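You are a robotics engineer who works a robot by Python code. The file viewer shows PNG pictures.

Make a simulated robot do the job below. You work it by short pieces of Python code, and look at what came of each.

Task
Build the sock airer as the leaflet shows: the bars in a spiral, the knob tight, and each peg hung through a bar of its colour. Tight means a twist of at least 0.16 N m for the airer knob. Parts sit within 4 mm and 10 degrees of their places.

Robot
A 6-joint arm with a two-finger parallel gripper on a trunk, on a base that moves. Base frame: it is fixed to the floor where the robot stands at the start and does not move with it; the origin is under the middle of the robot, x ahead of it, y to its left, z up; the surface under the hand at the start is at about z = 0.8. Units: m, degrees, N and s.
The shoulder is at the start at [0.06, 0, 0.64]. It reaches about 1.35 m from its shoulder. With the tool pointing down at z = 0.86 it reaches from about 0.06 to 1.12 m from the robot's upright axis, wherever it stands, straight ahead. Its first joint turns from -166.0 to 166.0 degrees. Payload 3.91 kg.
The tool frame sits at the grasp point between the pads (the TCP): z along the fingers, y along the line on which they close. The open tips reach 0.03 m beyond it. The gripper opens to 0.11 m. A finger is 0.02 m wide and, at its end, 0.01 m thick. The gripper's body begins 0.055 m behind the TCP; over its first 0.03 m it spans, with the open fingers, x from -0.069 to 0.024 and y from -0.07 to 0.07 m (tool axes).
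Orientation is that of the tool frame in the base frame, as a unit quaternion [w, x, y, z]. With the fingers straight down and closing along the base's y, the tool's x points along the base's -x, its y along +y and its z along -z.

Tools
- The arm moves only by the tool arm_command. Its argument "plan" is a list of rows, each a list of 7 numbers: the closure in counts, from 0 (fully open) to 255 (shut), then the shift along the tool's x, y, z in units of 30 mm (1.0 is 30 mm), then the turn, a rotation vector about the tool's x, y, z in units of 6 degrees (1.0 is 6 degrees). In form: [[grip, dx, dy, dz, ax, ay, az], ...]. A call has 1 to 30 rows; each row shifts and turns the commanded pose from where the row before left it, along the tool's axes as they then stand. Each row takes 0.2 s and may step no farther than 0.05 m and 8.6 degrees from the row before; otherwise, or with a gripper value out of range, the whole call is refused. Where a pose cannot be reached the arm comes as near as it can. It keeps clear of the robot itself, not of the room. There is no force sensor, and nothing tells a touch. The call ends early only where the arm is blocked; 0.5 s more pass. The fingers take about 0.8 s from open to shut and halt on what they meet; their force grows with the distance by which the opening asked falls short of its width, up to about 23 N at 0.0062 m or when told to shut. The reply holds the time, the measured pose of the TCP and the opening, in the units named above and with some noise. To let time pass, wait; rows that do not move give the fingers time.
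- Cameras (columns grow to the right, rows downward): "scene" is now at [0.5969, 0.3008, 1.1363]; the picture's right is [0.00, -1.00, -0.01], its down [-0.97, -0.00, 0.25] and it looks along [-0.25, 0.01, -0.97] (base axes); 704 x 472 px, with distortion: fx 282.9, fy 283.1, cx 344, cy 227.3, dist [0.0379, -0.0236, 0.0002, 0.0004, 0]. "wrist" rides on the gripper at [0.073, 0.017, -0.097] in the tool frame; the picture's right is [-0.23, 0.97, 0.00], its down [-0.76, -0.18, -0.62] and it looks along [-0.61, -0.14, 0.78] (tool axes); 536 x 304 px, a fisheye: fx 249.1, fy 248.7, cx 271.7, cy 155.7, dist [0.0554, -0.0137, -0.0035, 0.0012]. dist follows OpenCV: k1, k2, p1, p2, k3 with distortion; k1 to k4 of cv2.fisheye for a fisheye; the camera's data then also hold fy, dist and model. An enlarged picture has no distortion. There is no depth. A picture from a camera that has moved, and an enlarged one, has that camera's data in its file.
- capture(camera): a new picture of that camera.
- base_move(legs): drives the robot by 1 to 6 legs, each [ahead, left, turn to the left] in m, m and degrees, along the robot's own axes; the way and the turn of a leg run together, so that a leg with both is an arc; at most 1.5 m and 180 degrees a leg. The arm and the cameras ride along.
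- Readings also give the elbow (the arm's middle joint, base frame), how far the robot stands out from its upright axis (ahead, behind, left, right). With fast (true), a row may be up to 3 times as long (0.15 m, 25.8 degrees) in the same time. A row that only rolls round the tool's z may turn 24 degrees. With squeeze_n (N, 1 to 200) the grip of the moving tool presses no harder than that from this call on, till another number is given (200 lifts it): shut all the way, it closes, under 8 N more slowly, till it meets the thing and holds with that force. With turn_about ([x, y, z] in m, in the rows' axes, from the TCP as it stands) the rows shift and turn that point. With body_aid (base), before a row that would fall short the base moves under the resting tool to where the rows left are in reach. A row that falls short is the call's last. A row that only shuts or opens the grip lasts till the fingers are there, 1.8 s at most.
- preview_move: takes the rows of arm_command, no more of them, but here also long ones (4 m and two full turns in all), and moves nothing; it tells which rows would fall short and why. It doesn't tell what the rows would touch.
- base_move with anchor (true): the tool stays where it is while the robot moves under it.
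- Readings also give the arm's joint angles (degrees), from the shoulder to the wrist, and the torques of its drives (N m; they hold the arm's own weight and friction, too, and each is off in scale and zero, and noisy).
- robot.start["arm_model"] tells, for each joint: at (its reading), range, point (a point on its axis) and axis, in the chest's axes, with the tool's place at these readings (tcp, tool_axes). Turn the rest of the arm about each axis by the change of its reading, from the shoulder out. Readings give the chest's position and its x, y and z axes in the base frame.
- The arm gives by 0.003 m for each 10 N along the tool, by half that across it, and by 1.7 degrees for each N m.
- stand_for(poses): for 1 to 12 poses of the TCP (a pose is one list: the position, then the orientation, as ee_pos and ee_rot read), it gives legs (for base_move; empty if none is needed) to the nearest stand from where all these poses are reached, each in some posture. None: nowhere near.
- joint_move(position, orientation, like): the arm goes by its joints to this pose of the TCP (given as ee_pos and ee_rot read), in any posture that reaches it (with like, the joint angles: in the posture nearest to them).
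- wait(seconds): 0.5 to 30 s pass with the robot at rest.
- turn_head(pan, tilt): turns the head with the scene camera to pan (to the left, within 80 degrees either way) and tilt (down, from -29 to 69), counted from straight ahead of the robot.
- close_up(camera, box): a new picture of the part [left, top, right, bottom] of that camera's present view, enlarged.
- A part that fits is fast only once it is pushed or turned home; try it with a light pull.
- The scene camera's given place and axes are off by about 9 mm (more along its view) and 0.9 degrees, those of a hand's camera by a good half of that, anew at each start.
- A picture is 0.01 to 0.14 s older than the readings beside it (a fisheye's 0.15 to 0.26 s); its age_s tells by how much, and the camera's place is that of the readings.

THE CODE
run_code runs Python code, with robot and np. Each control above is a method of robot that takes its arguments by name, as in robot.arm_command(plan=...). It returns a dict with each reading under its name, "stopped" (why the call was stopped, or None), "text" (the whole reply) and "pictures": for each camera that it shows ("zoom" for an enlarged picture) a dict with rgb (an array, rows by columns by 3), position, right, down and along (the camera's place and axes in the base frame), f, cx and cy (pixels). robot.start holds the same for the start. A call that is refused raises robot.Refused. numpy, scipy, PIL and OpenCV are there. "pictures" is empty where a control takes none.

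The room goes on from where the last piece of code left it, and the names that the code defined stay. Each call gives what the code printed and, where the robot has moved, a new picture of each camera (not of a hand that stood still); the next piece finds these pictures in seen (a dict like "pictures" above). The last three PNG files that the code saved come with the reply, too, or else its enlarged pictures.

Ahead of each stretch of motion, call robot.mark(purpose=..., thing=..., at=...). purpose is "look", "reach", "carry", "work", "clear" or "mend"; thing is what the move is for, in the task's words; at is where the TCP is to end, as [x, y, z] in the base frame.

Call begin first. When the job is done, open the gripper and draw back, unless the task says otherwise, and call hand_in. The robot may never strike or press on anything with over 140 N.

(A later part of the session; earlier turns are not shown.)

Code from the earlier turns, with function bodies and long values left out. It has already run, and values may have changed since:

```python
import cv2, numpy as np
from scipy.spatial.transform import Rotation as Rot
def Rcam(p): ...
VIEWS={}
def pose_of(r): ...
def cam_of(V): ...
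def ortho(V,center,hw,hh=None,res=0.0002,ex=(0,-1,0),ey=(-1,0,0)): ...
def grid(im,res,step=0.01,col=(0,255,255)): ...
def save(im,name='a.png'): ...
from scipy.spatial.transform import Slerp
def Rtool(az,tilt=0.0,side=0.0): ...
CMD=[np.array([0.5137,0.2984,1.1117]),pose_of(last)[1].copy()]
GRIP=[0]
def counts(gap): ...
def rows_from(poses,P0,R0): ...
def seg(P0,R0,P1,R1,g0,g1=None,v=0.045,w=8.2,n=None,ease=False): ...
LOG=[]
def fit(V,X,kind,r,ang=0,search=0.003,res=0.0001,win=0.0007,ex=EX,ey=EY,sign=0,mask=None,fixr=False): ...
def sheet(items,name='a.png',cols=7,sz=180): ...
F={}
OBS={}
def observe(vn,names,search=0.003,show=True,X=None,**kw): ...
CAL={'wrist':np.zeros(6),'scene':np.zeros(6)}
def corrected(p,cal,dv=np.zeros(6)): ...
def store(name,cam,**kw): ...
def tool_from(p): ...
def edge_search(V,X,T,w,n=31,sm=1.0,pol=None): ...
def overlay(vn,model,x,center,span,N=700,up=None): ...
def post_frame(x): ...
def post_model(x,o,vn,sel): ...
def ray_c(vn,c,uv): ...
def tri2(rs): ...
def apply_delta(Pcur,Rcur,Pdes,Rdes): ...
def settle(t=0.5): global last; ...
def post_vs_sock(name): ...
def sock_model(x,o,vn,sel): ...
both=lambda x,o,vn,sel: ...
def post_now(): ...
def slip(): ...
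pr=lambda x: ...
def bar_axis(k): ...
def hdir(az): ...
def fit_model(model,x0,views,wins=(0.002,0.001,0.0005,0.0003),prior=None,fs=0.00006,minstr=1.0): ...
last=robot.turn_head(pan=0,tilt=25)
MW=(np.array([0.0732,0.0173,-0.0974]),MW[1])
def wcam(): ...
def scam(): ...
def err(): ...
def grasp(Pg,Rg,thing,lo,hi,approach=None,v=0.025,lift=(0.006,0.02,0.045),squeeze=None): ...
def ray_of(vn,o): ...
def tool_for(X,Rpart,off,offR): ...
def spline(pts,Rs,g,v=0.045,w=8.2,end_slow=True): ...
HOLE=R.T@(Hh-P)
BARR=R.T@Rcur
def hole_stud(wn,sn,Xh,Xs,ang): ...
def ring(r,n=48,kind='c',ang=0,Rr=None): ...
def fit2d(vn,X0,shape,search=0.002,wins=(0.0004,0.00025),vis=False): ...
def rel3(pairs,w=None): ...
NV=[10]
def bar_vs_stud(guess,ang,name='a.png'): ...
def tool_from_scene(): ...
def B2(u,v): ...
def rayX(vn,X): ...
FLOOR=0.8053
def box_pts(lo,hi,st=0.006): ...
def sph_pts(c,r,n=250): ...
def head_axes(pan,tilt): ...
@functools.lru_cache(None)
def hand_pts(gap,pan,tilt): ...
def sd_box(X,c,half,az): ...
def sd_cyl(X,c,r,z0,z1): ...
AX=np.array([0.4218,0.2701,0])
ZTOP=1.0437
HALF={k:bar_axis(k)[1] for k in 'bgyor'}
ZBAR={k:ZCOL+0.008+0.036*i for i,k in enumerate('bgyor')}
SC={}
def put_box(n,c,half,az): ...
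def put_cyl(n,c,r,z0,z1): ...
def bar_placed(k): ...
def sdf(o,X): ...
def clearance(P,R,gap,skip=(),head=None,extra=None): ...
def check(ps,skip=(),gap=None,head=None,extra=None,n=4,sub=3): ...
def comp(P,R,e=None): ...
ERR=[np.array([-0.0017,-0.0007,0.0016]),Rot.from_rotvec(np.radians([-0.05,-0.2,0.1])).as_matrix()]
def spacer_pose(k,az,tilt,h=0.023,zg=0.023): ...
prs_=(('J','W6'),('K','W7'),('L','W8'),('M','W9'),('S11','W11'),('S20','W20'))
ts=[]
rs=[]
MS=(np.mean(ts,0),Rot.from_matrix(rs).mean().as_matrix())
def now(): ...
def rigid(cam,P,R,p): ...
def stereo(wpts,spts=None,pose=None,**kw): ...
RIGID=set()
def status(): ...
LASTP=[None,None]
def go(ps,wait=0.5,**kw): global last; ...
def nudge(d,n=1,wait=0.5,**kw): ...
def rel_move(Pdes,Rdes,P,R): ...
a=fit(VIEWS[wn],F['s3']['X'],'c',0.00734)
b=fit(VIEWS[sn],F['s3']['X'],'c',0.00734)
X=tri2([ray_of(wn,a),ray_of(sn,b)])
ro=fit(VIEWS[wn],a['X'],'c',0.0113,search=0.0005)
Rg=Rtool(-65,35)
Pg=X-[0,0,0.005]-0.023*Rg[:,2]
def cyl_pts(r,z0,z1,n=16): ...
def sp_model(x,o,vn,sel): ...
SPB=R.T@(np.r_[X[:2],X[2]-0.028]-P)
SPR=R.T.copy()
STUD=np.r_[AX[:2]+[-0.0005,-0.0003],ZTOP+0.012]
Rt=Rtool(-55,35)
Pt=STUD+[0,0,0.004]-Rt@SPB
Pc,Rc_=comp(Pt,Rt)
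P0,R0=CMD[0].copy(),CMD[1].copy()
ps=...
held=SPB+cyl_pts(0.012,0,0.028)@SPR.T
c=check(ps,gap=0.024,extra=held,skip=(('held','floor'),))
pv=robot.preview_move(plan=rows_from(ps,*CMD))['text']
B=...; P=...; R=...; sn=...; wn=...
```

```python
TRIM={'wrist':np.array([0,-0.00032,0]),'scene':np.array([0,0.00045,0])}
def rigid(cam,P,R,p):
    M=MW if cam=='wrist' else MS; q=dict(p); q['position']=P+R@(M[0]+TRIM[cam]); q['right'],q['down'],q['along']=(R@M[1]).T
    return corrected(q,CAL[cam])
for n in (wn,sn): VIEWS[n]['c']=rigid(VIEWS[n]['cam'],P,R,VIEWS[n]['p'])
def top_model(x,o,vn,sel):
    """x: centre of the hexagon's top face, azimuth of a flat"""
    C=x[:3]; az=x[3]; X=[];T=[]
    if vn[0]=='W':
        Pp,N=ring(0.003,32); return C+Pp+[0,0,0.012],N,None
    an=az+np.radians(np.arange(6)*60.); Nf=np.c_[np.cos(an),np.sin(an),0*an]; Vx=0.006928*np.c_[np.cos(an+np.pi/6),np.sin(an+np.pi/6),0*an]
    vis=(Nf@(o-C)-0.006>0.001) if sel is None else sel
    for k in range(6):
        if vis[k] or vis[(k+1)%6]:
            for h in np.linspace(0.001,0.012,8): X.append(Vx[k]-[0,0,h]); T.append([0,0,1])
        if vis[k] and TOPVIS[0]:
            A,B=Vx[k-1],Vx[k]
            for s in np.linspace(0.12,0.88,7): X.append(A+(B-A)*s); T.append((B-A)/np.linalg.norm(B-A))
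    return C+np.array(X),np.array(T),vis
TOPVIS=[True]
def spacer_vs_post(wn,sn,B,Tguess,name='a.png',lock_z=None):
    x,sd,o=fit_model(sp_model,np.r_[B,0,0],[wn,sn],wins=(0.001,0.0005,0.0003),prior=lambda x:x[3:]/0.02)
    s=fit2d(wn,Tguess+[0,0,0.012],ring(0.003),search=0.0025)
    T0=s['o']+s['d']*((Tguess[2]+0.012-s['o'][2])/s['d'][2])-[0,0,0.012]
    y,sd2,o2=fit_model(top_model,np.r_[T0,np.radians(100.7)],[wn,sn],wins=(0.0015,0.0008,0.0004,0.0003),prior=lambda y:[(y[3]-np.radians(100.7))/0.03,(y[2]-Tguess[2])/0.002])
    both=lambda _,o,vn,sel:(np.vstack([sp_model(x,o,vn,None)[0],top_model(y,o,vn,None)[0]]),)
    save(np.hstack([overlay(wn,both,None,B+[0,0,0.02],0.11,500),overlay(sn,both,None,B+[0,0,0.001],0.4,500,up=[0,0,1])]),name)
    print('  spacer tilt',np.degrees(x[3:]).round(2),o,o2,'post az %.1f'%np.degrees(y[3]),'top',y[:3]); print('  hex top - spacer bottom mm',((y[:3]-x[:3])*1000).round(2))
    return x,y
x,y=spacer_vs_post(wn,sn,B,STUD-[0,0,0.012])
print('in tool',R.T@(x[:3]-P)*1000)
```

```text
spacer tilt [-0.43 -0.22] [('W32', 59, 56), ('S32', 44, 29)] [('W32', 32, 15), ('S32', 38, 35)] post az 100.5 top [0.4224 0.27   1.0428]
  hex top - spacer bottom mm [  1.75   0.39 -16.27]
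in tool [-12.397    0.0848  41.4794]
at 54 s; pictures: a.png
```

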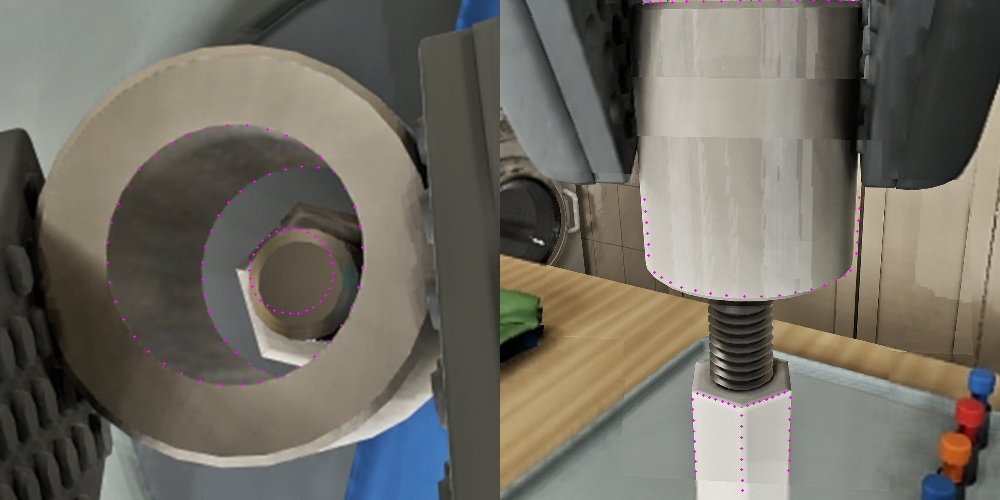

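```python
def cat(*sh): return np.vstack([s[0] for s in sh]),np.vstack([s[1] for s in sh])
def lift(sh,z): return sh[0]+[0,0,z],sh[1]
STUDSH=cat(lift(ring(0.003,40),0.012),lift(ring(0.00397,40),0.0106))
def sp_shape(vn,B):
    X,T,_=sp_model(np.r_[B,0,0],cam_of(VIEWS[vn])['position'],vn,None); X=X-B
    k=X[:,2]<0.02
    return X[k],T[k]
def top_shape(vn,C):
    if vn[0]=='W': return STUDSH
    X,T,_=top_model(np.r_[C,np.radians(100.6)],cam_of(VIEWS[vn])['position'],vn,None); return X-C,T
def spacer_vs_post(wn,sn,B,Tg,name='a.png',s=0.0025):
    prs=[];it=[]
    for vn in (wn,sn):
        a=fit2d(vn,B,sp_shape(vn,B),search=0.0012); b=fit2d(vn,Tg,top_shape(vn,Tg),search=s)
        prs.append((a,b)); it+=[(f"{vn} spacer {a['inl']:.2f}",a['vis']),(f"post {b['inl']:.2f}",b['vis'])]
    sheet(it,name,sz=350); d=rel3(prs)
    print('  hex top - spacer bottom mm',(d*1000).round(2),'view misfit mm',[round(float(np.linalg.norm(np.cross(a['X']+d-b['o'],b['d']))*1000),2) for a,b in prs])
    return d
d=spacer_vs_post(wn,sn,x[:3],y[:3])
```

```text
hex top - spacer bottom mm [  0.59   0.97 -14.85] view misfit mm [0.08, 0.08]
at 54 s; pictures: a.png
```

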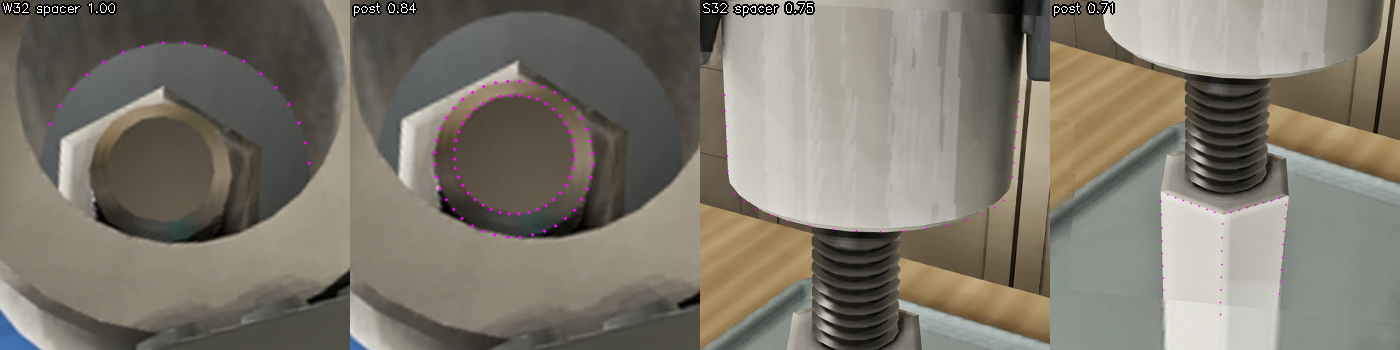

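```python
SPB=R.T@(x[:3]-P)
P0=CMD[0].copy(); dd=np.r_[d[:2],d[2]+0.0013]
go([(P0+np.r_[dd[:2],dd[2]*0.2],CMD[1].copy(),255),(P0+np.r_[dd[:2],dd[2]*0.7],CMD[1].copy(),255),(P0+dd,CMD[1].copy(),255)])
def spacer_check(dz,name='a.png'):
    P,R=now(); B=P+R@SPB
    wn,sn,P,R=stereo([B+[0,0,0.014]],[B+[0,0,0.003],B-[0,0,0.009],B+0.01*R[:,1]+[0,0,0.003],B-0.01*R[:,1]+[0,0,0.003]],pose=(P,R))
    Tg=B+[0,0,dz]; TOPVIS[0]=dz<-0.004
    prs=[];it=[]
    for vn in (wn,sn):
        sh=top_shape(vn,Tg)
        if vn==sn and dz>-0.004: k=sh[0][:,2]<-0.0035; sh=(sh[0][k],sh[1][k])
        a=fit2d(vn,B,sp_shape(vn,B),search=0.0012); b=fit2d(vn,Tg,sh,search=0.0015 if dz>-0.004 else 0.003)
        prs.append((a,b)); it+=[(f"{vn} spacer {a['inl']:.2f}",a['vis']),(f"post {b['inl']:.2f}",b['vis'])]
    sheet(it,name,sz=350)
    if dz>-0.004:
        a,b=prs[0]; dw=b['o']+b['d']*((a['X'][2]+dz-b['o'][2])/b['d'][2])-a['X']
        a,b=prs[1]; lat=np.cross(b['d'],[0,0,1]); lat/=np.linalg.norm(lat); ds=(b['X']-a['X'])@lat
        print('  wrist view offset mm',(dw*1000).round(2),'| sideways: wrist %.2f head %.2f'%(dw@lat*1000,ds*1000))
        return dw+lat*(ds-dw@lat)*0.5
    d=rel3(prs); print('  hex top - spacer bottom mm',(d*1000).round(2),'misfit',[round(float(np.linalg.norm(np.cross(a['X']+d-b['o'],b['d']))*1000),2) for a,b in prs])
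    return d
d=spacer_check(-0.0015)
```

```text
t 55.8 tcp [0.413  0.2817 1.0873] err mm [-2.16 -1.21  1.59] rot [ 0.13 -0.21  0.35] gap 0.0227 q [-53.0, -11.9, 0.0, 104.0, -33.4, 98.2, -73.9] tau [0.82, -15.7, 0.42, -17.99, -0.63, -0.17, -0.12]
  wrist view offset mm [ 0.19 -0.63 -1.5 ] | sideways: wrist 0.26 head 0.08
at 56 s; pictures: scene, wrist, a.png
```

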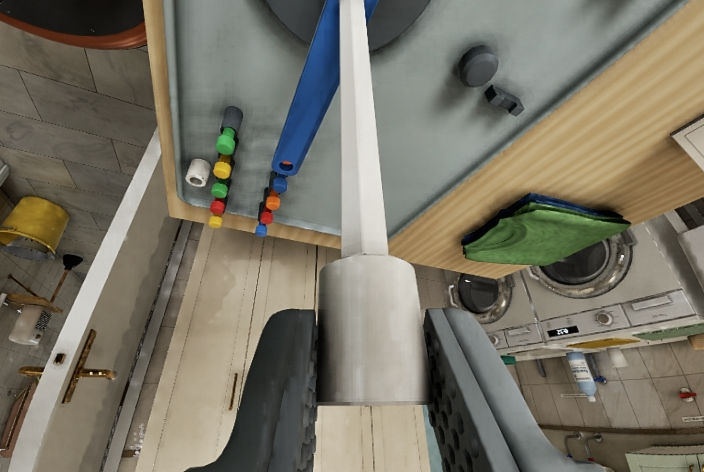

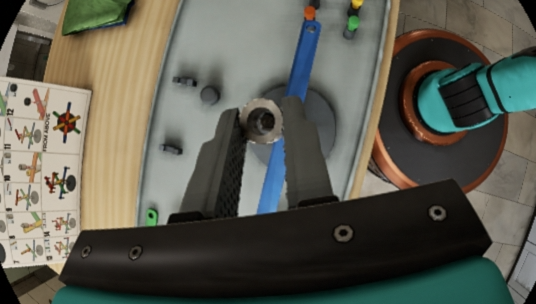

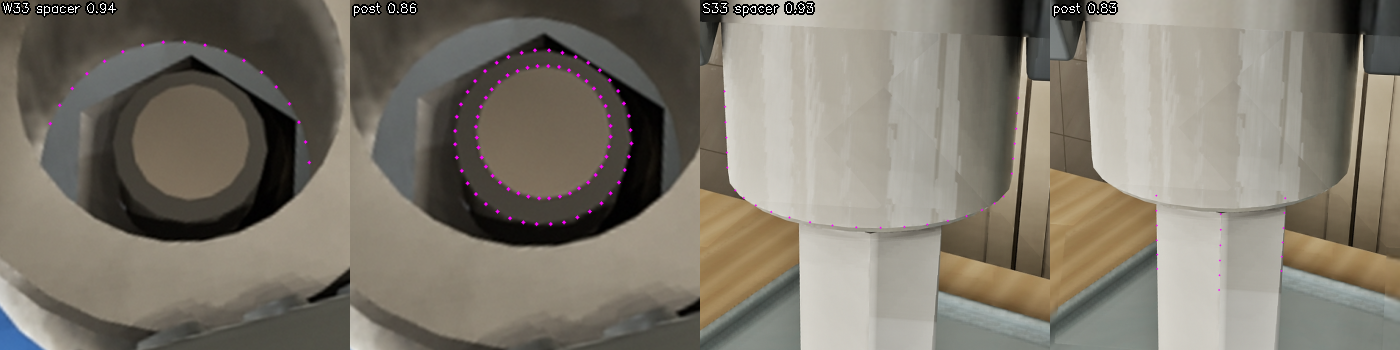

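```python
nudge([d[0],d[1],-0.001])
d=spacer_check(-0.001)
if np.linalg.norm(d[:2])<0.00035:
    nudge([d[0]*0.5,d[1]*0.5,-0.008],n=3,wait=0.5)
    P,R=now(); wn,sn,P,R=stereo([P+R@SPB+[0,0,0.014]],[P+R@SPB],pose=(P,R))
    B=P+R@SPB
    x,sd,o=fit_model(sp_model,np.r_[B,0,0],[wn,sn],wins=(0.001,0.0005,0.0003),prior=lambda x:x[3:]/0.02); print('shift in grip',(x[:3]-B)*1000,np.degrees(x[3:]),o,'bottom z',B[2])
    save(np.hstack([overlay(wn,sp_model,x,B+[0,0,0.02],0.11,500),overlay(sn,sp_model,x,B+[0,0,0.003],0.42,500,up=[0,0,1])]),'b.png')
```

```text
t 56.9 tcp [0.4136 0.2813 1.0862] err mm [-1.83 -1.07  1.53] rot [ 0.17 -0.21  0.3 ] gap 0.0227 q [-52.9, -11.9, 0.0, 104.1, -33.4, 98.1, -73.9] tau [1.21, -15.4, 0.37, -17.45, -0.63, -0.17, -0.08]
  wrist view offset mm [-0.58 -0.   -1.  ] | sideways: wrist 0.45 head 0.32
at 57 s; pictures: scene, wrist, a.png
```

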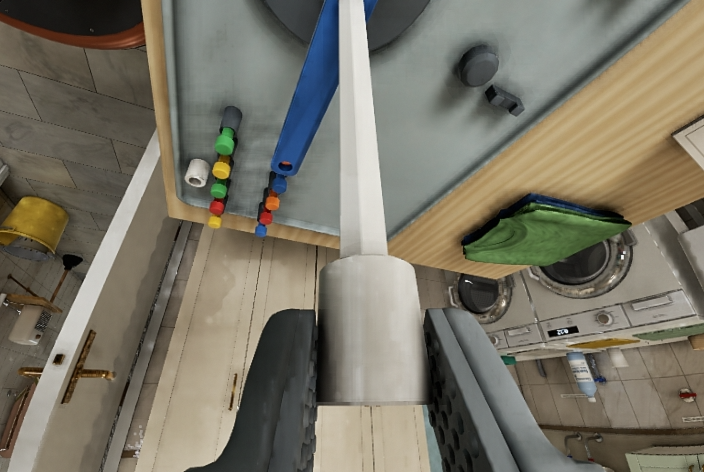

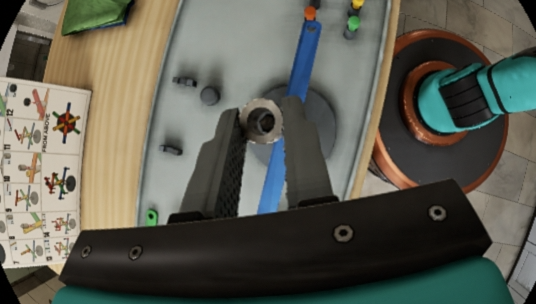

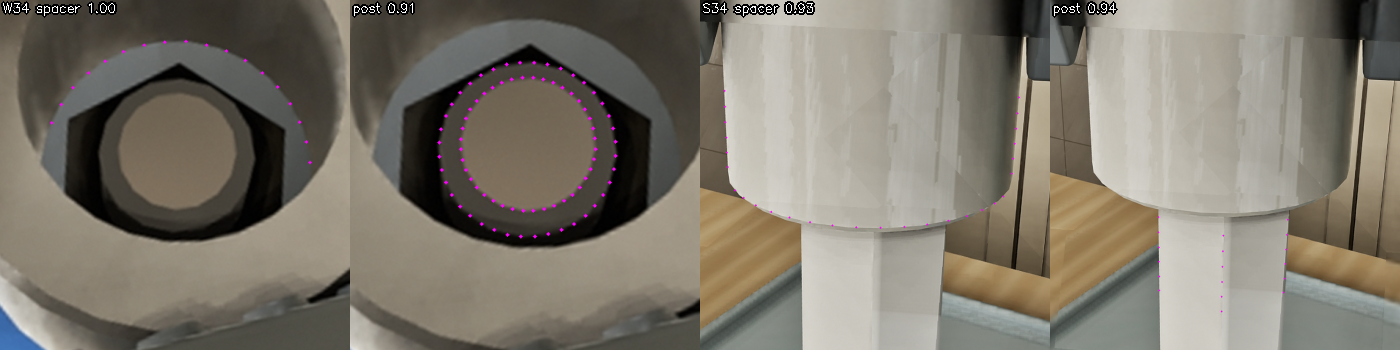

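```python
P0=CMD[0].copy(); lat=np.r_[d[:2]*0.85,0]
go([(P0+lat,CMD[1].copy(),255),(P0+lat,CMD[1].copy(),255),(P0+lat-[0,0,0.002],CMD[1].copy(),255),(P0+lat-[0,0,0.004],CMD[1].copy(),255)])
P,R=now(); B=P+R@SPB; wn,sn,P,R=stereo([B+[0,0,0.014]],[B+[0,0,0.003],B+[0,0,0.028]],pose=(P,R))
x,sd,o=fit_model(sp_model,np.r_[B,0,0],[wn,sn],wins=(0.001,0.0005,0.0003),prior=lambda x:x[3:]/0.02); print('shift in grip',(x[:3]-B)*1000,np.degrees(x[3:]),o,'bottom z',B[2])
save(np.hstack([overlay(wn,sp_model,x,B+[0,0,0.02],0.11,500),overlay(sn,sp_model,x,B+[0,0,0.003],0.42,500,up=[0,0,1])]),'b.png')
```

```text
t 58.7 tcp [0.413  0.2813 1.0827] err mm [-2.05 -1.16  1.99] rot [ 0.11 -0.25  0.3 ] gap 0.0227 q [-53.0, -12.0, 0.0, 104.5, -33.4, 97.8, -73.7] tau [0.97, -15.4, 0.54, -17.55, -0.63, -0.11, -0.11]
shift in grip [-0.2719  0.1086 -0.1427] [-0.1872  0.5344] [('W35', 58, 48), ('S35', 44, 29)] bottom z 1.0415389332466494
at 59 s; pictures: scene, wrist, b.png
```

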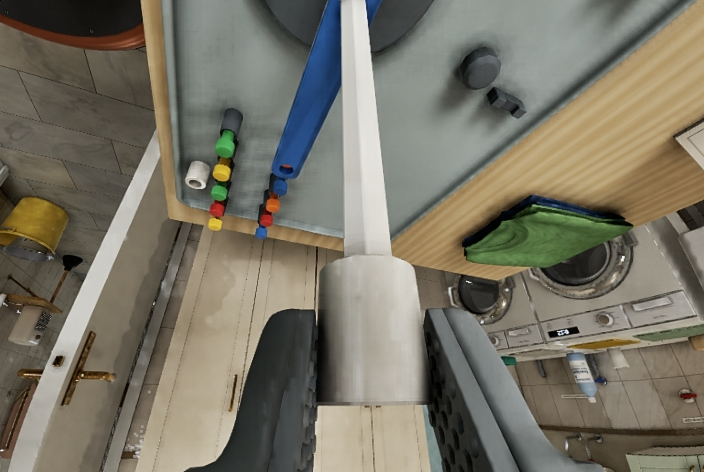

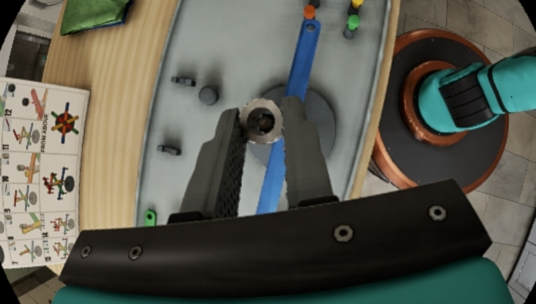

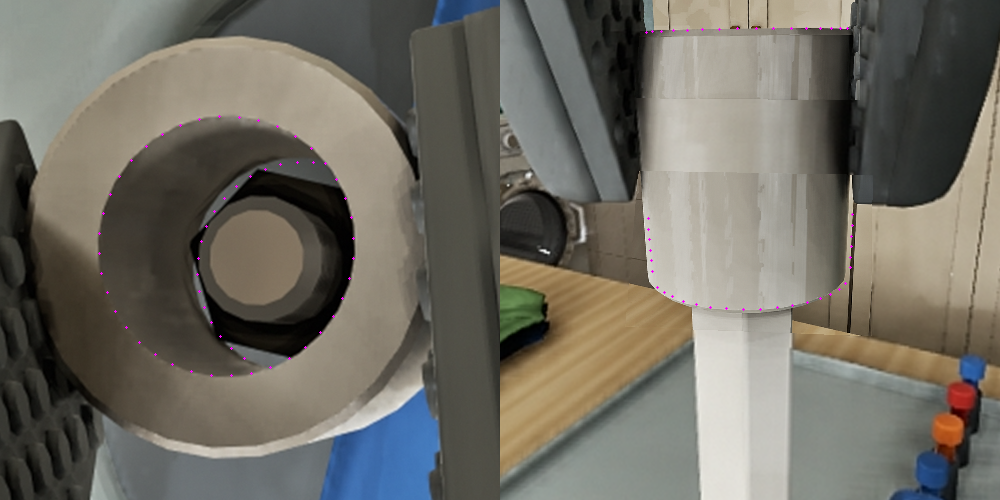

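```python
for dz in (0.12,0.128,0.132,0.137,0.1418): print(dz,clearance(P-[0,0,dz],R,0.024)[:3])
P0=CMD[0].copy()
robot.mark(purpose='carry', thing='spacer', at=(P-[0,0,0.132]).tolist())
go([(P0+[0.0004*h/0.13,0.0002*h/0.13,-h],CMD[1].copy(),255) for h in (0.005,0.015,0.030,0.048,0.066,0.084,0.100,0.113,0.122)],wait=0.5)
c=wcam(); print('lens',c['position'],'stud top',STUD)
```

```text
0.12 [(4.2, 'finger', 'post'), (19.0, 'palm', 'post'), (22.1, 'palm', 'stud')]
0.128 [(4.2, 'finger', 'post'), (16.1, 'wcam', 'stud'), (19.0, 'palm', 'post')]
0.132 [(4.2, 'finger', 'post'), (12.2, 'wcam', 'stud'), (19.0, 'palm', 'post')]
0.137 [(4.2, 'finger', 'post'), (7.3, 'wcam', 'stud'), (15.5, 'finger', 'barb')]
0.1418 [(2.5, 'wcam', 'stud'), (4.2, 'finger', 'post'), (10.7, 'finger', 'barb')]
t 61.5 tcp [0.4127 0.2813 0.9611] err mm [-2.72 -1.32  2.41] rot [ 0.14 -0.2   0.29] gap 0.0227 q [-53.0, -11.1, 0.0, 116.5, -33.1, 87.0, -66.6] tau [1.15, -16.33, 0.33, -17.41, -0.6, -0.01, -0.09]
lens [0.3957 0.2676 1.0743] stud top [0.4213 0.2698 1.0557]
at 61 s; pictures: scene, wrist
```

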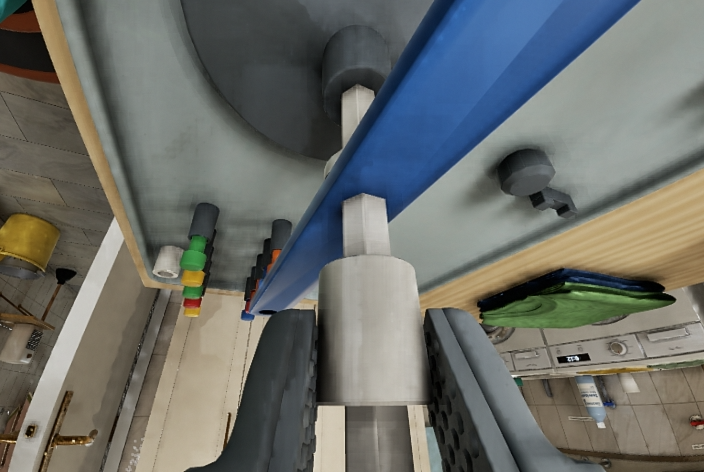

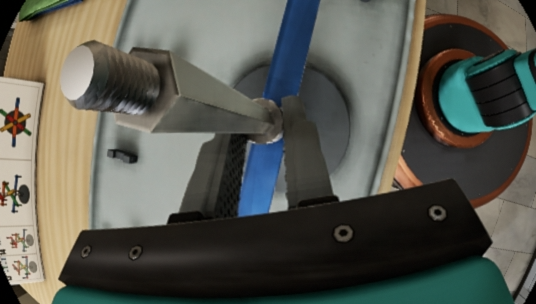

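```python
P0=CMD[0].copy()
go([(P0+[0,0,-h],CMD[1].copy(),255) for h in (0.007,0.0115,0.013)]+[(P0+[0,0,-0.013],CMD[1].copy(),counts(0.031))],wait=0.5)
put_cyl('sp1',AX,0.012,ZBAR['b'],ZBAR['b']+0.028)
gC=F['gH']['X']
ims=[grid(ortho(VIEWS[n],np.r_[gC[:2],z],0.15,0.05,0.00025,ex=hdir(-79.1),ey=-hdir(10.9)),0.00025) for n,z in (('A',FLOOR),('W6',FLOOR),('W0',FLOOR))]
save(np.vstack(ims),'b.png')
```

```text
t 63.1 tcp [0.4137 0.2814 0.9478] err mm [-1.65 -1.17  2.11] rot [ 0.05 -0.21  0.29] gap 0.0308 q [-52.9, -10.8, 0.0, 117.6, -33.2, 85.8, -65.9] tau [1.51, -16.54, 0.27, -17.59, -0.59, -0.01, -0.07]
at 63 s; pictures: scene, wrist, b.png
```

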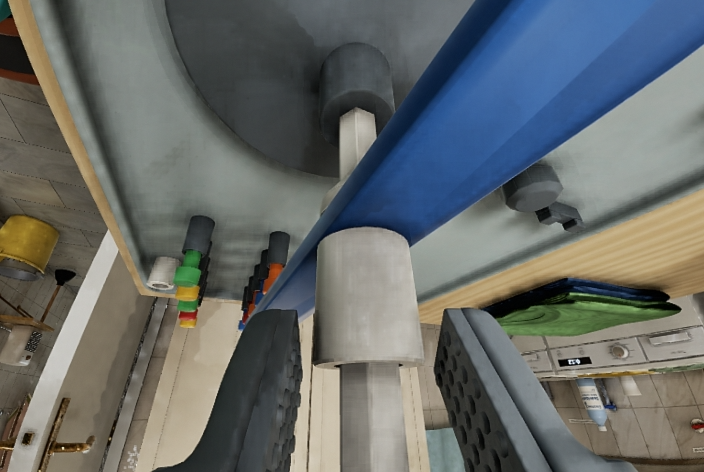

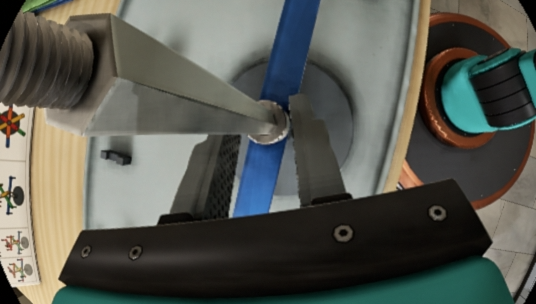

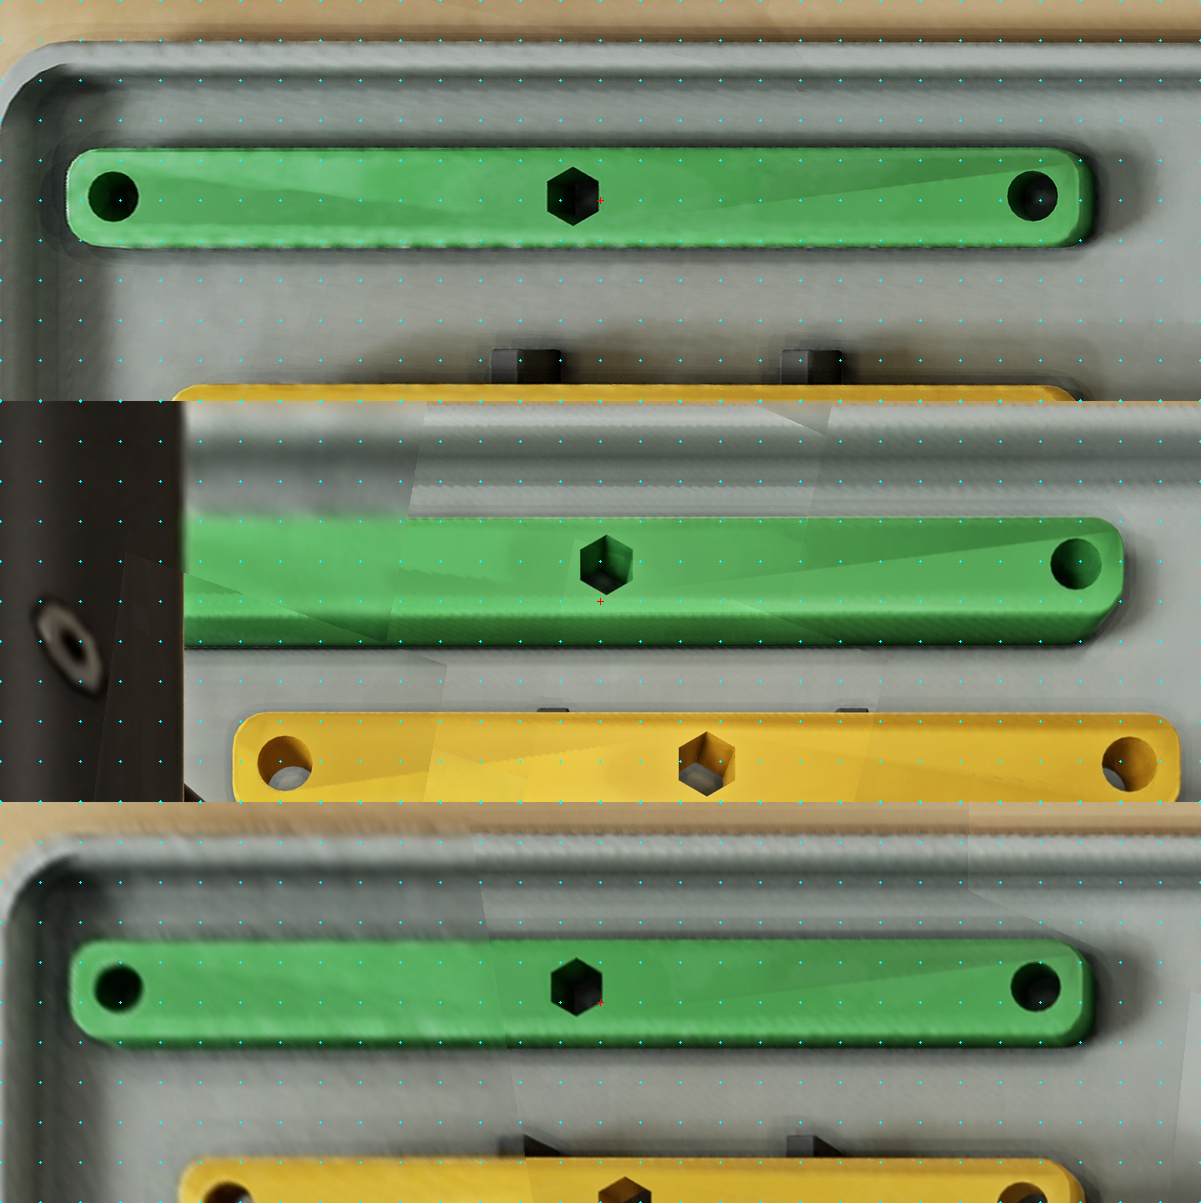

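```python
put_box('rimFar',np.r_[(gC+0.0355*hdir(10.9)-0.3*hdir(100.9))[:2],0.81],[0.45,0.006,0.007],100.9)
put_box('rimL',np.r_[(gC+0.138*hdir(100.9)-0.15*hdir(10.9))[:2],0.81],[0.008,0.2,0.007],100.9)
ERR[0]=np.array([-0.0018,-0.0011,0.0018]); ERR[1]=Rot.from_rotvec(np.radians([0.03,-0.2,0.2])).as_matrix()
def bar_pose(k,az,tilt,off,depth,C=None):
    Rg=Rtool(az,tilt); tip=(F[k+'H']['X'] if C is None else C)-off*hdir(az)-[0,0,depth]; return tip-0.03*Rg[:,2],Rg
Pg,Rg=bar_pose('g',bar_axis('g')[0]-180,18,0.043,0.0036); print(clearance(Pg,Rg,0.031)[:5])
Pc,Rc_=comp(Pg+[0,0,0.024],Rg); P0,R0=CMD[0].copy(),CMD[1].copy(); back=-hdir(-55)
ps=spline([P0,P0+back*0.028+[0,0,0.014],P0+back*0.06+[0.02,0.02,0.04],[0.50,0.52,0.96],Pc+[-0.006,-0.02,0.03],Pc],[R0,R0,Rtool(-58,32),Rtool(-72,22),Rc_,Rc_],GRIP[0])
c=check(ps); pv=robot.preview_move(plan=rows_from(ps,*CMD))['text']; print(pv)
if c>2 and pv.startswith('every'):
    robot.mark(purpose='clear', thing='spacer', at=ps[0][0].tolist())
    robot.mark(purpose='reach', thing='green bar', at=Pg.tolist())
    go(ps)
    wn,sn,P,R=stereo([gC])
    a=fit(VIEWS[wn],gC,'h',0.0063,100.9); b=fit(VIEWS[sn],gC,'h',0.0063,100.9,search=0.005)
    X=tri2([ray_of(wn,a),ray_of(sn,b)]); print(a['X'],a['r'],a['ang'],a['inl'],b['X'],b['r'],b['inl'],'stereo',X,(X-gC)*1000)
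    sheet([('w',a['vis']),('s',b['vis'])],sz=300)
```

```text
[(1.3, 'finger', 'floor'), (3.4, 'finger', 'barg'), (3.5, 'finger', 'rimFar'), (12.2, 'finger', 'bary'), (16.5, 'finger', 'railL')]
  clearance [(('finger', 'sp1'), (4.8, 0)), (('finger', 'post'), (7.1, 0)), (('finger', 'rimFar'), (14.0, 11)), (('wcam', 'stud'), (14.9, 0))]
  rows 12 q min [-58.  -9.   0.  70. -31.  89. -64.] max [-55.  32.   0. 114. -12.  93. -43.]
every row is in reach
t 66.6 tcp [0.5636 0.6847 0.8632] err mm [-2.62 -0.45  2.66] rot [-0.09 -0.05  0.16] gap 0.0308 q [-56.7, 30.9, 0.0, 70.5, -12.4, 91.6, -43.1] tau [1.07, -60.01, 0.57, -17.47, -0.19, -0.09, -0.15]
[0.5745 0.632  0.8134] 0.006332910650923772 100.98186843599635 1.0 [0.5744 0.632  0.8134] 0.006328386597577533 1.0 stereo [0.5745 0.632  0.8134] [ 0.1441 -0.7517  0.0039]
at 67 s; pictures: scene, wrist, a.png
```

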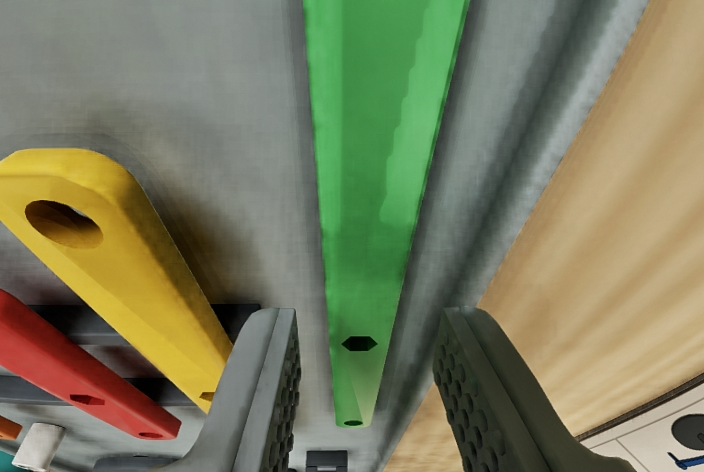

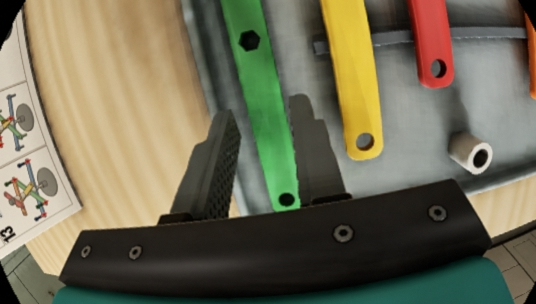

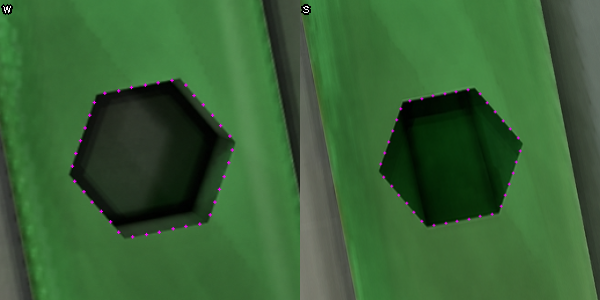

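```python
def do_grasp(Pg,Rg,P,R,thing,pre=0.005,v=0.018,**kw):
    Pc,Rc_=rel_move(Pg,Rg,P,R)
    robot.mark(purpose='reach', thing=thing, at=np.asarray(Pg).tolist())
    go(seg(*CMD,Pc+[0,0,pre],Rc_,GRIP[0],v=v)+[(Pc,Rc_,GRIP[0])]*2+[(Pc,Rc_,255)],wait=0,**kw)
    print('  off aim mm',((LASTP[0]-Pg)*1000).round(2))
def hole_in_hand(Xh,ang):
    global HOLE,BARR
    wn,sn,P,R=stereo([Xh])
    a=fit(VIEWS[wn],Xh,'h',0.0063,ang); b=fit2d(sn,a['X'],ring(0.0063,72,'h',ang),search=0.002)
    X=tri2([ray_of(wn,a),(b['o'],b['d'])]); HOLE=R.T@(X-P)
    print('  hole',X,'in tool',(HOLE*1000).round(2),'ang %.2f r %.2f'%(a['ang'],a['r']*1000),a['inl'],b['inl'])
    return a,b,P,R
Pg,Rg=bar_pose('g',100.9-180,18,0.043,0.0037,X)
do_grasp(Pg,Rg,P,R,'green bar')
a,b,P,R=hole_in_hand(X,100.9); BARR=R.T@Rot.from_euler('z',a['ang'],degrees=True).as_matrix()
sheet([('w',a['vis']),('s',b['vis'])],sz=300)
```

```text
t 68.8 tcp [0.5647 0.6828 0.8394] err mm [-2.5  -0.97  3.84] rot [-0.15 -0.39  0.18] gap 0.023 q [-56.6, 31.0, 0.0, 72.7, -12.8, 89.0, -42.5] tau [0.76, -59.17, 0.39, -17.78, -0.23, 0.01, -0.06]
  off aim mm [ 0.12 -0.52  1.18]
  hole [0.5745 0.6323 0.8148] in tool [41.23  0.03 39.4 ] ang 100.81 r 6.39 1.0 1.0
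at 69 s; pictures: scene, wrist, a.png
```

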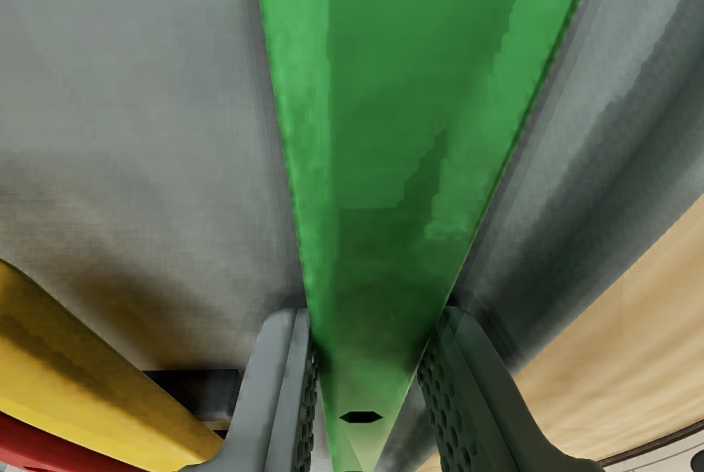

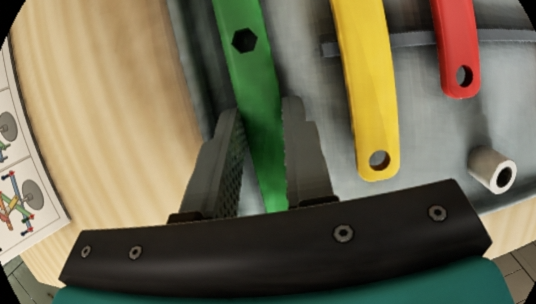

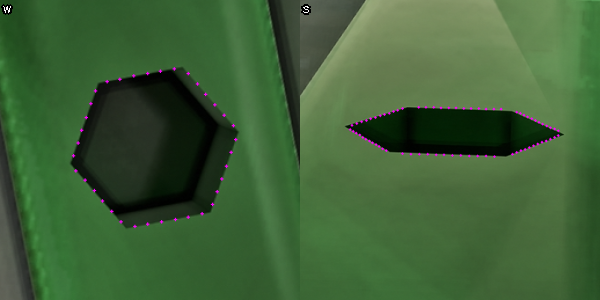

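```python
def Rz(a): return Rot.from_euler('z',a,degrees=True).as_matrix()
def held_bar(k): return HOLE+box_pts([-HALF[k]-0.012,-0.012,-0.008],[HALF[k]+0.012,0.012,0],0.004)@BARR.T
del SC['barg']
STUD=np.array([0.4216,0.2699,1.0552])
Pt,Rt=tool_for(STUD+[0,0,0.012],Rz(160.6),HOLE,BARR); Pc,Rc_=comp(Pt,Rt); P0,R0=CMD[0].copy(),CMD[1].copy()
sl=Slerp([0,1],Rot.from_matrix([R0,Rc_]))
ps=[(P0+[0,0,0.007],R0,255)]+spline([P0+[0,0,0.007],P0+[-0.006,-0.008,0.055],[0.49,0.55,1.04],[0.41,0.38,Pc[2]+0.012],Pc],[R0,R0,sl(0.4).as_matrix(),sl(0.85).as_matrix(),Rc_],255)
c=check(ps,gap=0.024,extra=held_bar('g'),skip=(('held','floor'),('finger','floor'))); pv=robot.preview_move(plan=rows_from(ps,*CMD))['text']; print(pv)
def stud_thru_hole(ang,name='a.png'):
    P,R=now(); Xh=P+R@HOLE
    wn,sn,P,R=stereo([Xh],pose=(P,R))
    h=fit2d(wn,Xh,ring(0.0063,72,'h',ang),search=0.0015); h2=fit2d(sn,Xh,ring(0.0063,72,'h',ang),search=0.0015)
    s=fit2d(wn,STUD-[0,0,0.012],STUDSH,search=0.003)
    Xs=s['o']+s['d']*((STUD[2]-0.012-s['o'][2])/s['d'][2])+[0,0,0.012]
    Xh2=tri2([(h['o'],h['d']),(h2['o'],h2['d'])])
    sheet([(f"hole {h['inl']:.2f}",h['vis']),(f"stud {s['inl']:.2f}",s['vis']),(f"hole {h2['inl']:.2f}",h2['vis'])],name,sz=380)
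    print('  hole moved in grip mm',(R.T@(Xh2-Xh)*1000).round(2),'stud at',Xs,'stud top - hole mm',((Xs-h['X'])*1000).round(2))
    return Xs-h['X']
if c>2.5 and pv.startswith('every'):
    robot.mark(purpose='carry', thing='green bar', at=Pt.tolist())
    go(ps); print(last['stands out'])
    d=stud_thru_hole(160.6)
```

```text
clearance [(('held', 'stud'), (3.3, 13)), (('finger', 'rimFar'), (6.3, 0)), (('held', 'rimL'), (6.3, 0)), (('held', 'railR'), (12.5, 0))]
  rows 14 q min [ -57.  -19.    0.   70.  -18.   86. -110.] max [-50.  32.   0. 106. -12.  95. -43.]
every row is in reach
t 73.3 tcp [0.373  0.2867 1.0916] err mm [-1.85 -1.22  1.62] rot [-0.14  0.01  0.1 ] gap 0.023 q [-50.7, -18.8, 0.0, 106.2, -16.9, 86.3, -109.6] tau [1.24, -8.66, 0.36, -18.05, -0.29, -0.47, -0.09]
[0.425, 0.305, 0.371, 0.305]
  hole moved in grip mm [ 0.05 -0.28 -0.15] stud at [0.4212 0.2699 1.0552] stud top - hole mm [ -0.24   0.25 -11.7 ]
at 73 s; pictures: scene, wrist, a.png
```

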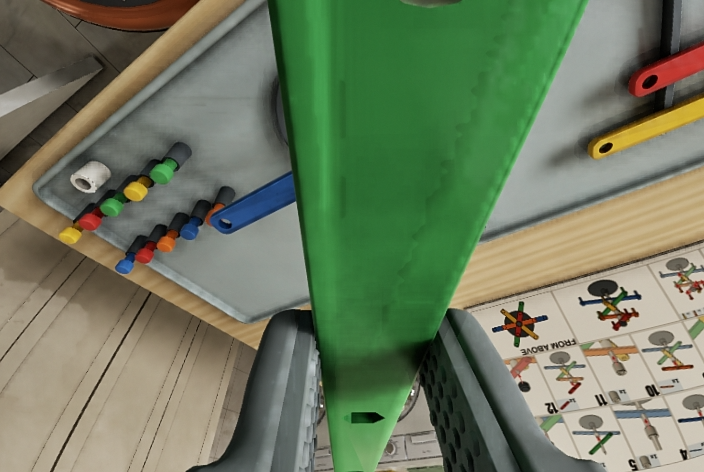

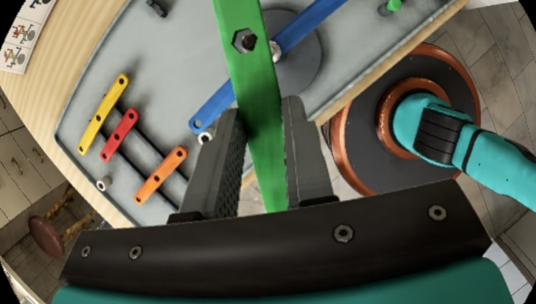

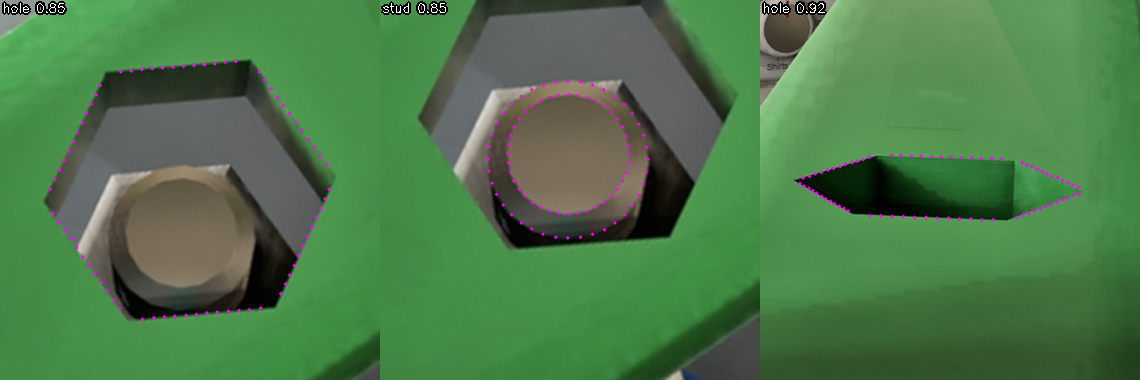

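```python
def bar_vs_stud(guess,ang,name='a.png'):
    P,R=now(); Xh=P+R@HOLE
    wn,sn,P,R=stereo([Xh],pose=(P,R)); prs=[];it=[]
    for vn in (wn,sn):
        h=fit2d(vn,Xh,ring(0.0063,72,'h',ang),search=0.0012)
        sh=ring(0.003) if vn==sn else (STUDSH[0]-[0,0,0.012],STUDSH[1])
        s=fit2d(vn,h['X']+guess,sh,search=0.0014 if vn==sn else 0.002)
        prs.append((h,s)); it+=[(f"{vn} hole {h['inl']:.2f}",h['vis']),(f"stud {s['inl']:.2f}",s['vis'])]
    sheet(it,name,sz=350); dlt=rel3(prs)
    print('  stud top - hole mm',(dlt*1000).round(2),'misfit',[round(float(np.linalg.norm(np.cross(a['X']+dlt-b['o'],b['d']))*1000),2) for a,b in prs],'hole by pose',Xh)
    return dlt
def lower(dxy,dz,wait=0.5):
    P0=CMD[0].copy(); l=np.r_[dxy[:2],0]
    go([(P0+l+[0,0,dz*f],CMD[1].copy(),GRIP[0]) for f in (0.3,0.75,1)],wait)
lower(d,d[2]-0.0027)
d=bar_vs_stud(np.array([0,0,0.0027]),160.6)
```

```text
t 74.7 tcp [0.3718 0.2867 1.0778] err mm [-2.77 -1.48  2.18] rot [-0.11  0.02  0.03] gap 0.023 q [-50.8, -19.0, 0.0, 107.8, -17.0, 85.0, -109.2] tau [1.14, -8.3, 0.39, -18.37, -0.34, -0.49, -0.12]
  stud top - hole mm [0.12 0.13 2.3 ] misfit [0.04, 0.04] hole by pose [0.4202 0.2696 1.053 ]
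at 75 s; pictures: scene, wrist, a.png
```

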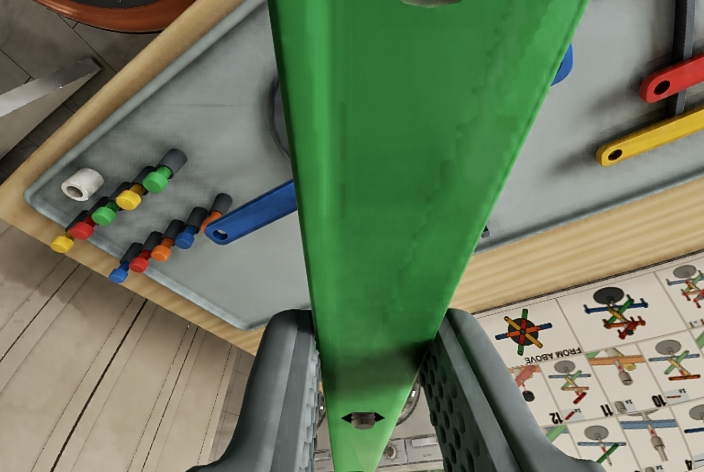

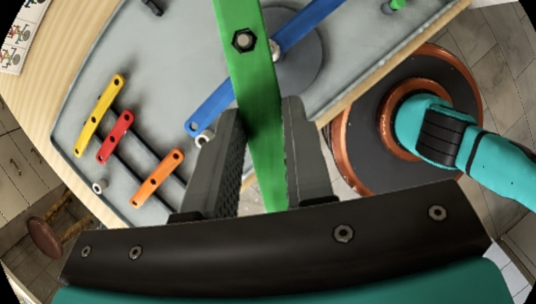

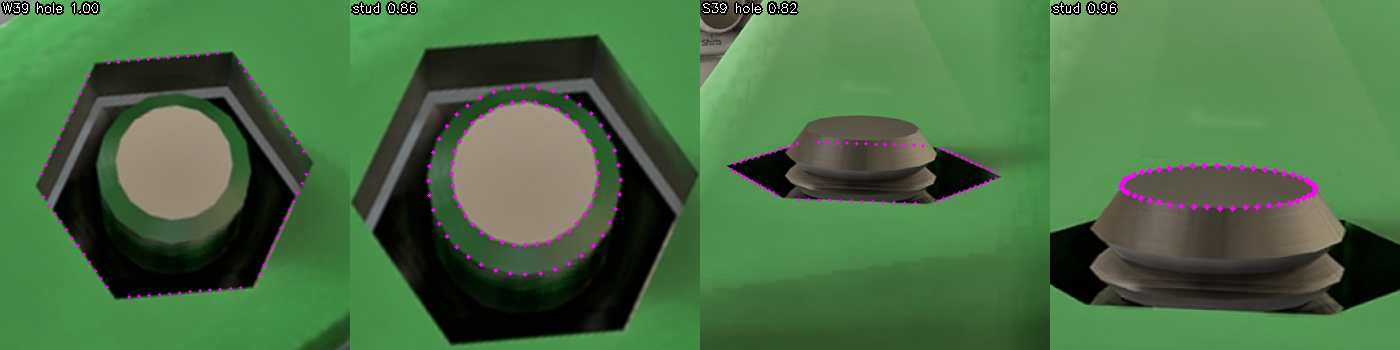

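```python
def engage_bar(d,ang,dz=0.006):
    P0=CMD[0].copy(); l=np.r_[d[:2]*0.8,0]
    go([(P0+l+[0,0,-dz*f],CMD[1].copy(),255) for f in (0.1,0.4,0.7,1)])
    return bar_vs_stud(np.array([0,0,d[2]+dz]),ang)
def slide(h,step=0.018,dxy=(0,0)):
    P0=CMD[0].copy(); hs=[0.007]
    while hs[-1]<h-0.014-step*0.6: hs.append(hs[-1]+step)
    hs=[x for x in hs if x<h-0.012]+[x for x in (h-0.009,h-0.003) if x>0.001]+[h]
    return [(P0+[dxy[0]*x/h,dxy[1]*x/h,-x],CMD[1].copy(),255) for x in hs]
d2=engage_bar(d,160.6)
if abs(d2[2]-d[2]-0.006)<0.0011:
    h=0.1199-d2[2]-0.0005; P,R=now(); print(clearance(P-[0,0,h],R,0.024)[:4])
    ps=slide(h,dxy=(0.0005,0.0002)); print(np.round([p[0][2]-CMD[0][2] for p in ps],4))
    robot.mark(purpose='carry', thing='green bar', at=(P-[0,0,h]).tolist())
    go(ps); print('hole by pose',LASTP[0]+LASTP[1]@HOLE,'seat',ZBAR['g'])
```

```text
t 76.5 tcp [0.3728 0.2869 1.072 ] err mm [-1.82 -1.38  2.38] rot [-0.09 -0.02  0.11] gap 0.023 q [-50.7, -19.1, 0.0, 108.5, -17.0, 84.4, -109.1] tau [0.89, -8.79, 0.54, -17.76, -0.47, -0.49, -0.06]
  stud top - hole mm [-0.25  0.17  8.42] misfit [0.09, 0.09] hole by pose [0.4213 0.2698 1.0473]
[(10.6, 'wcam', 'stud'), (22.2, 'wcam', 'post'), (24.1, 'finger', 'sp1'), (27.7, 'finger', 'post')]
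[-0.007 -0.025 -0.043 -0.061 -0.079 -0.097 -0.102 -0.108 -0.111]
t 79.1 tcp [0.3727 0.287  0.9619] err mm [-2.45 -1.47  3.22] rot [-0.09  0.06  0.05] gap 0.023 q [-50.6, -18.9, 0.0, 119.8, -17.6, 73.4, -105.6] tau [2.63, -7.54, 0.27, -17.92, -0.78, -0.79, -0.13]
hole by pose [0.4212 0.2699 0.9371] seat 0.9357000000000001
at 79 s; pictures: scene, wrist, a.png
```

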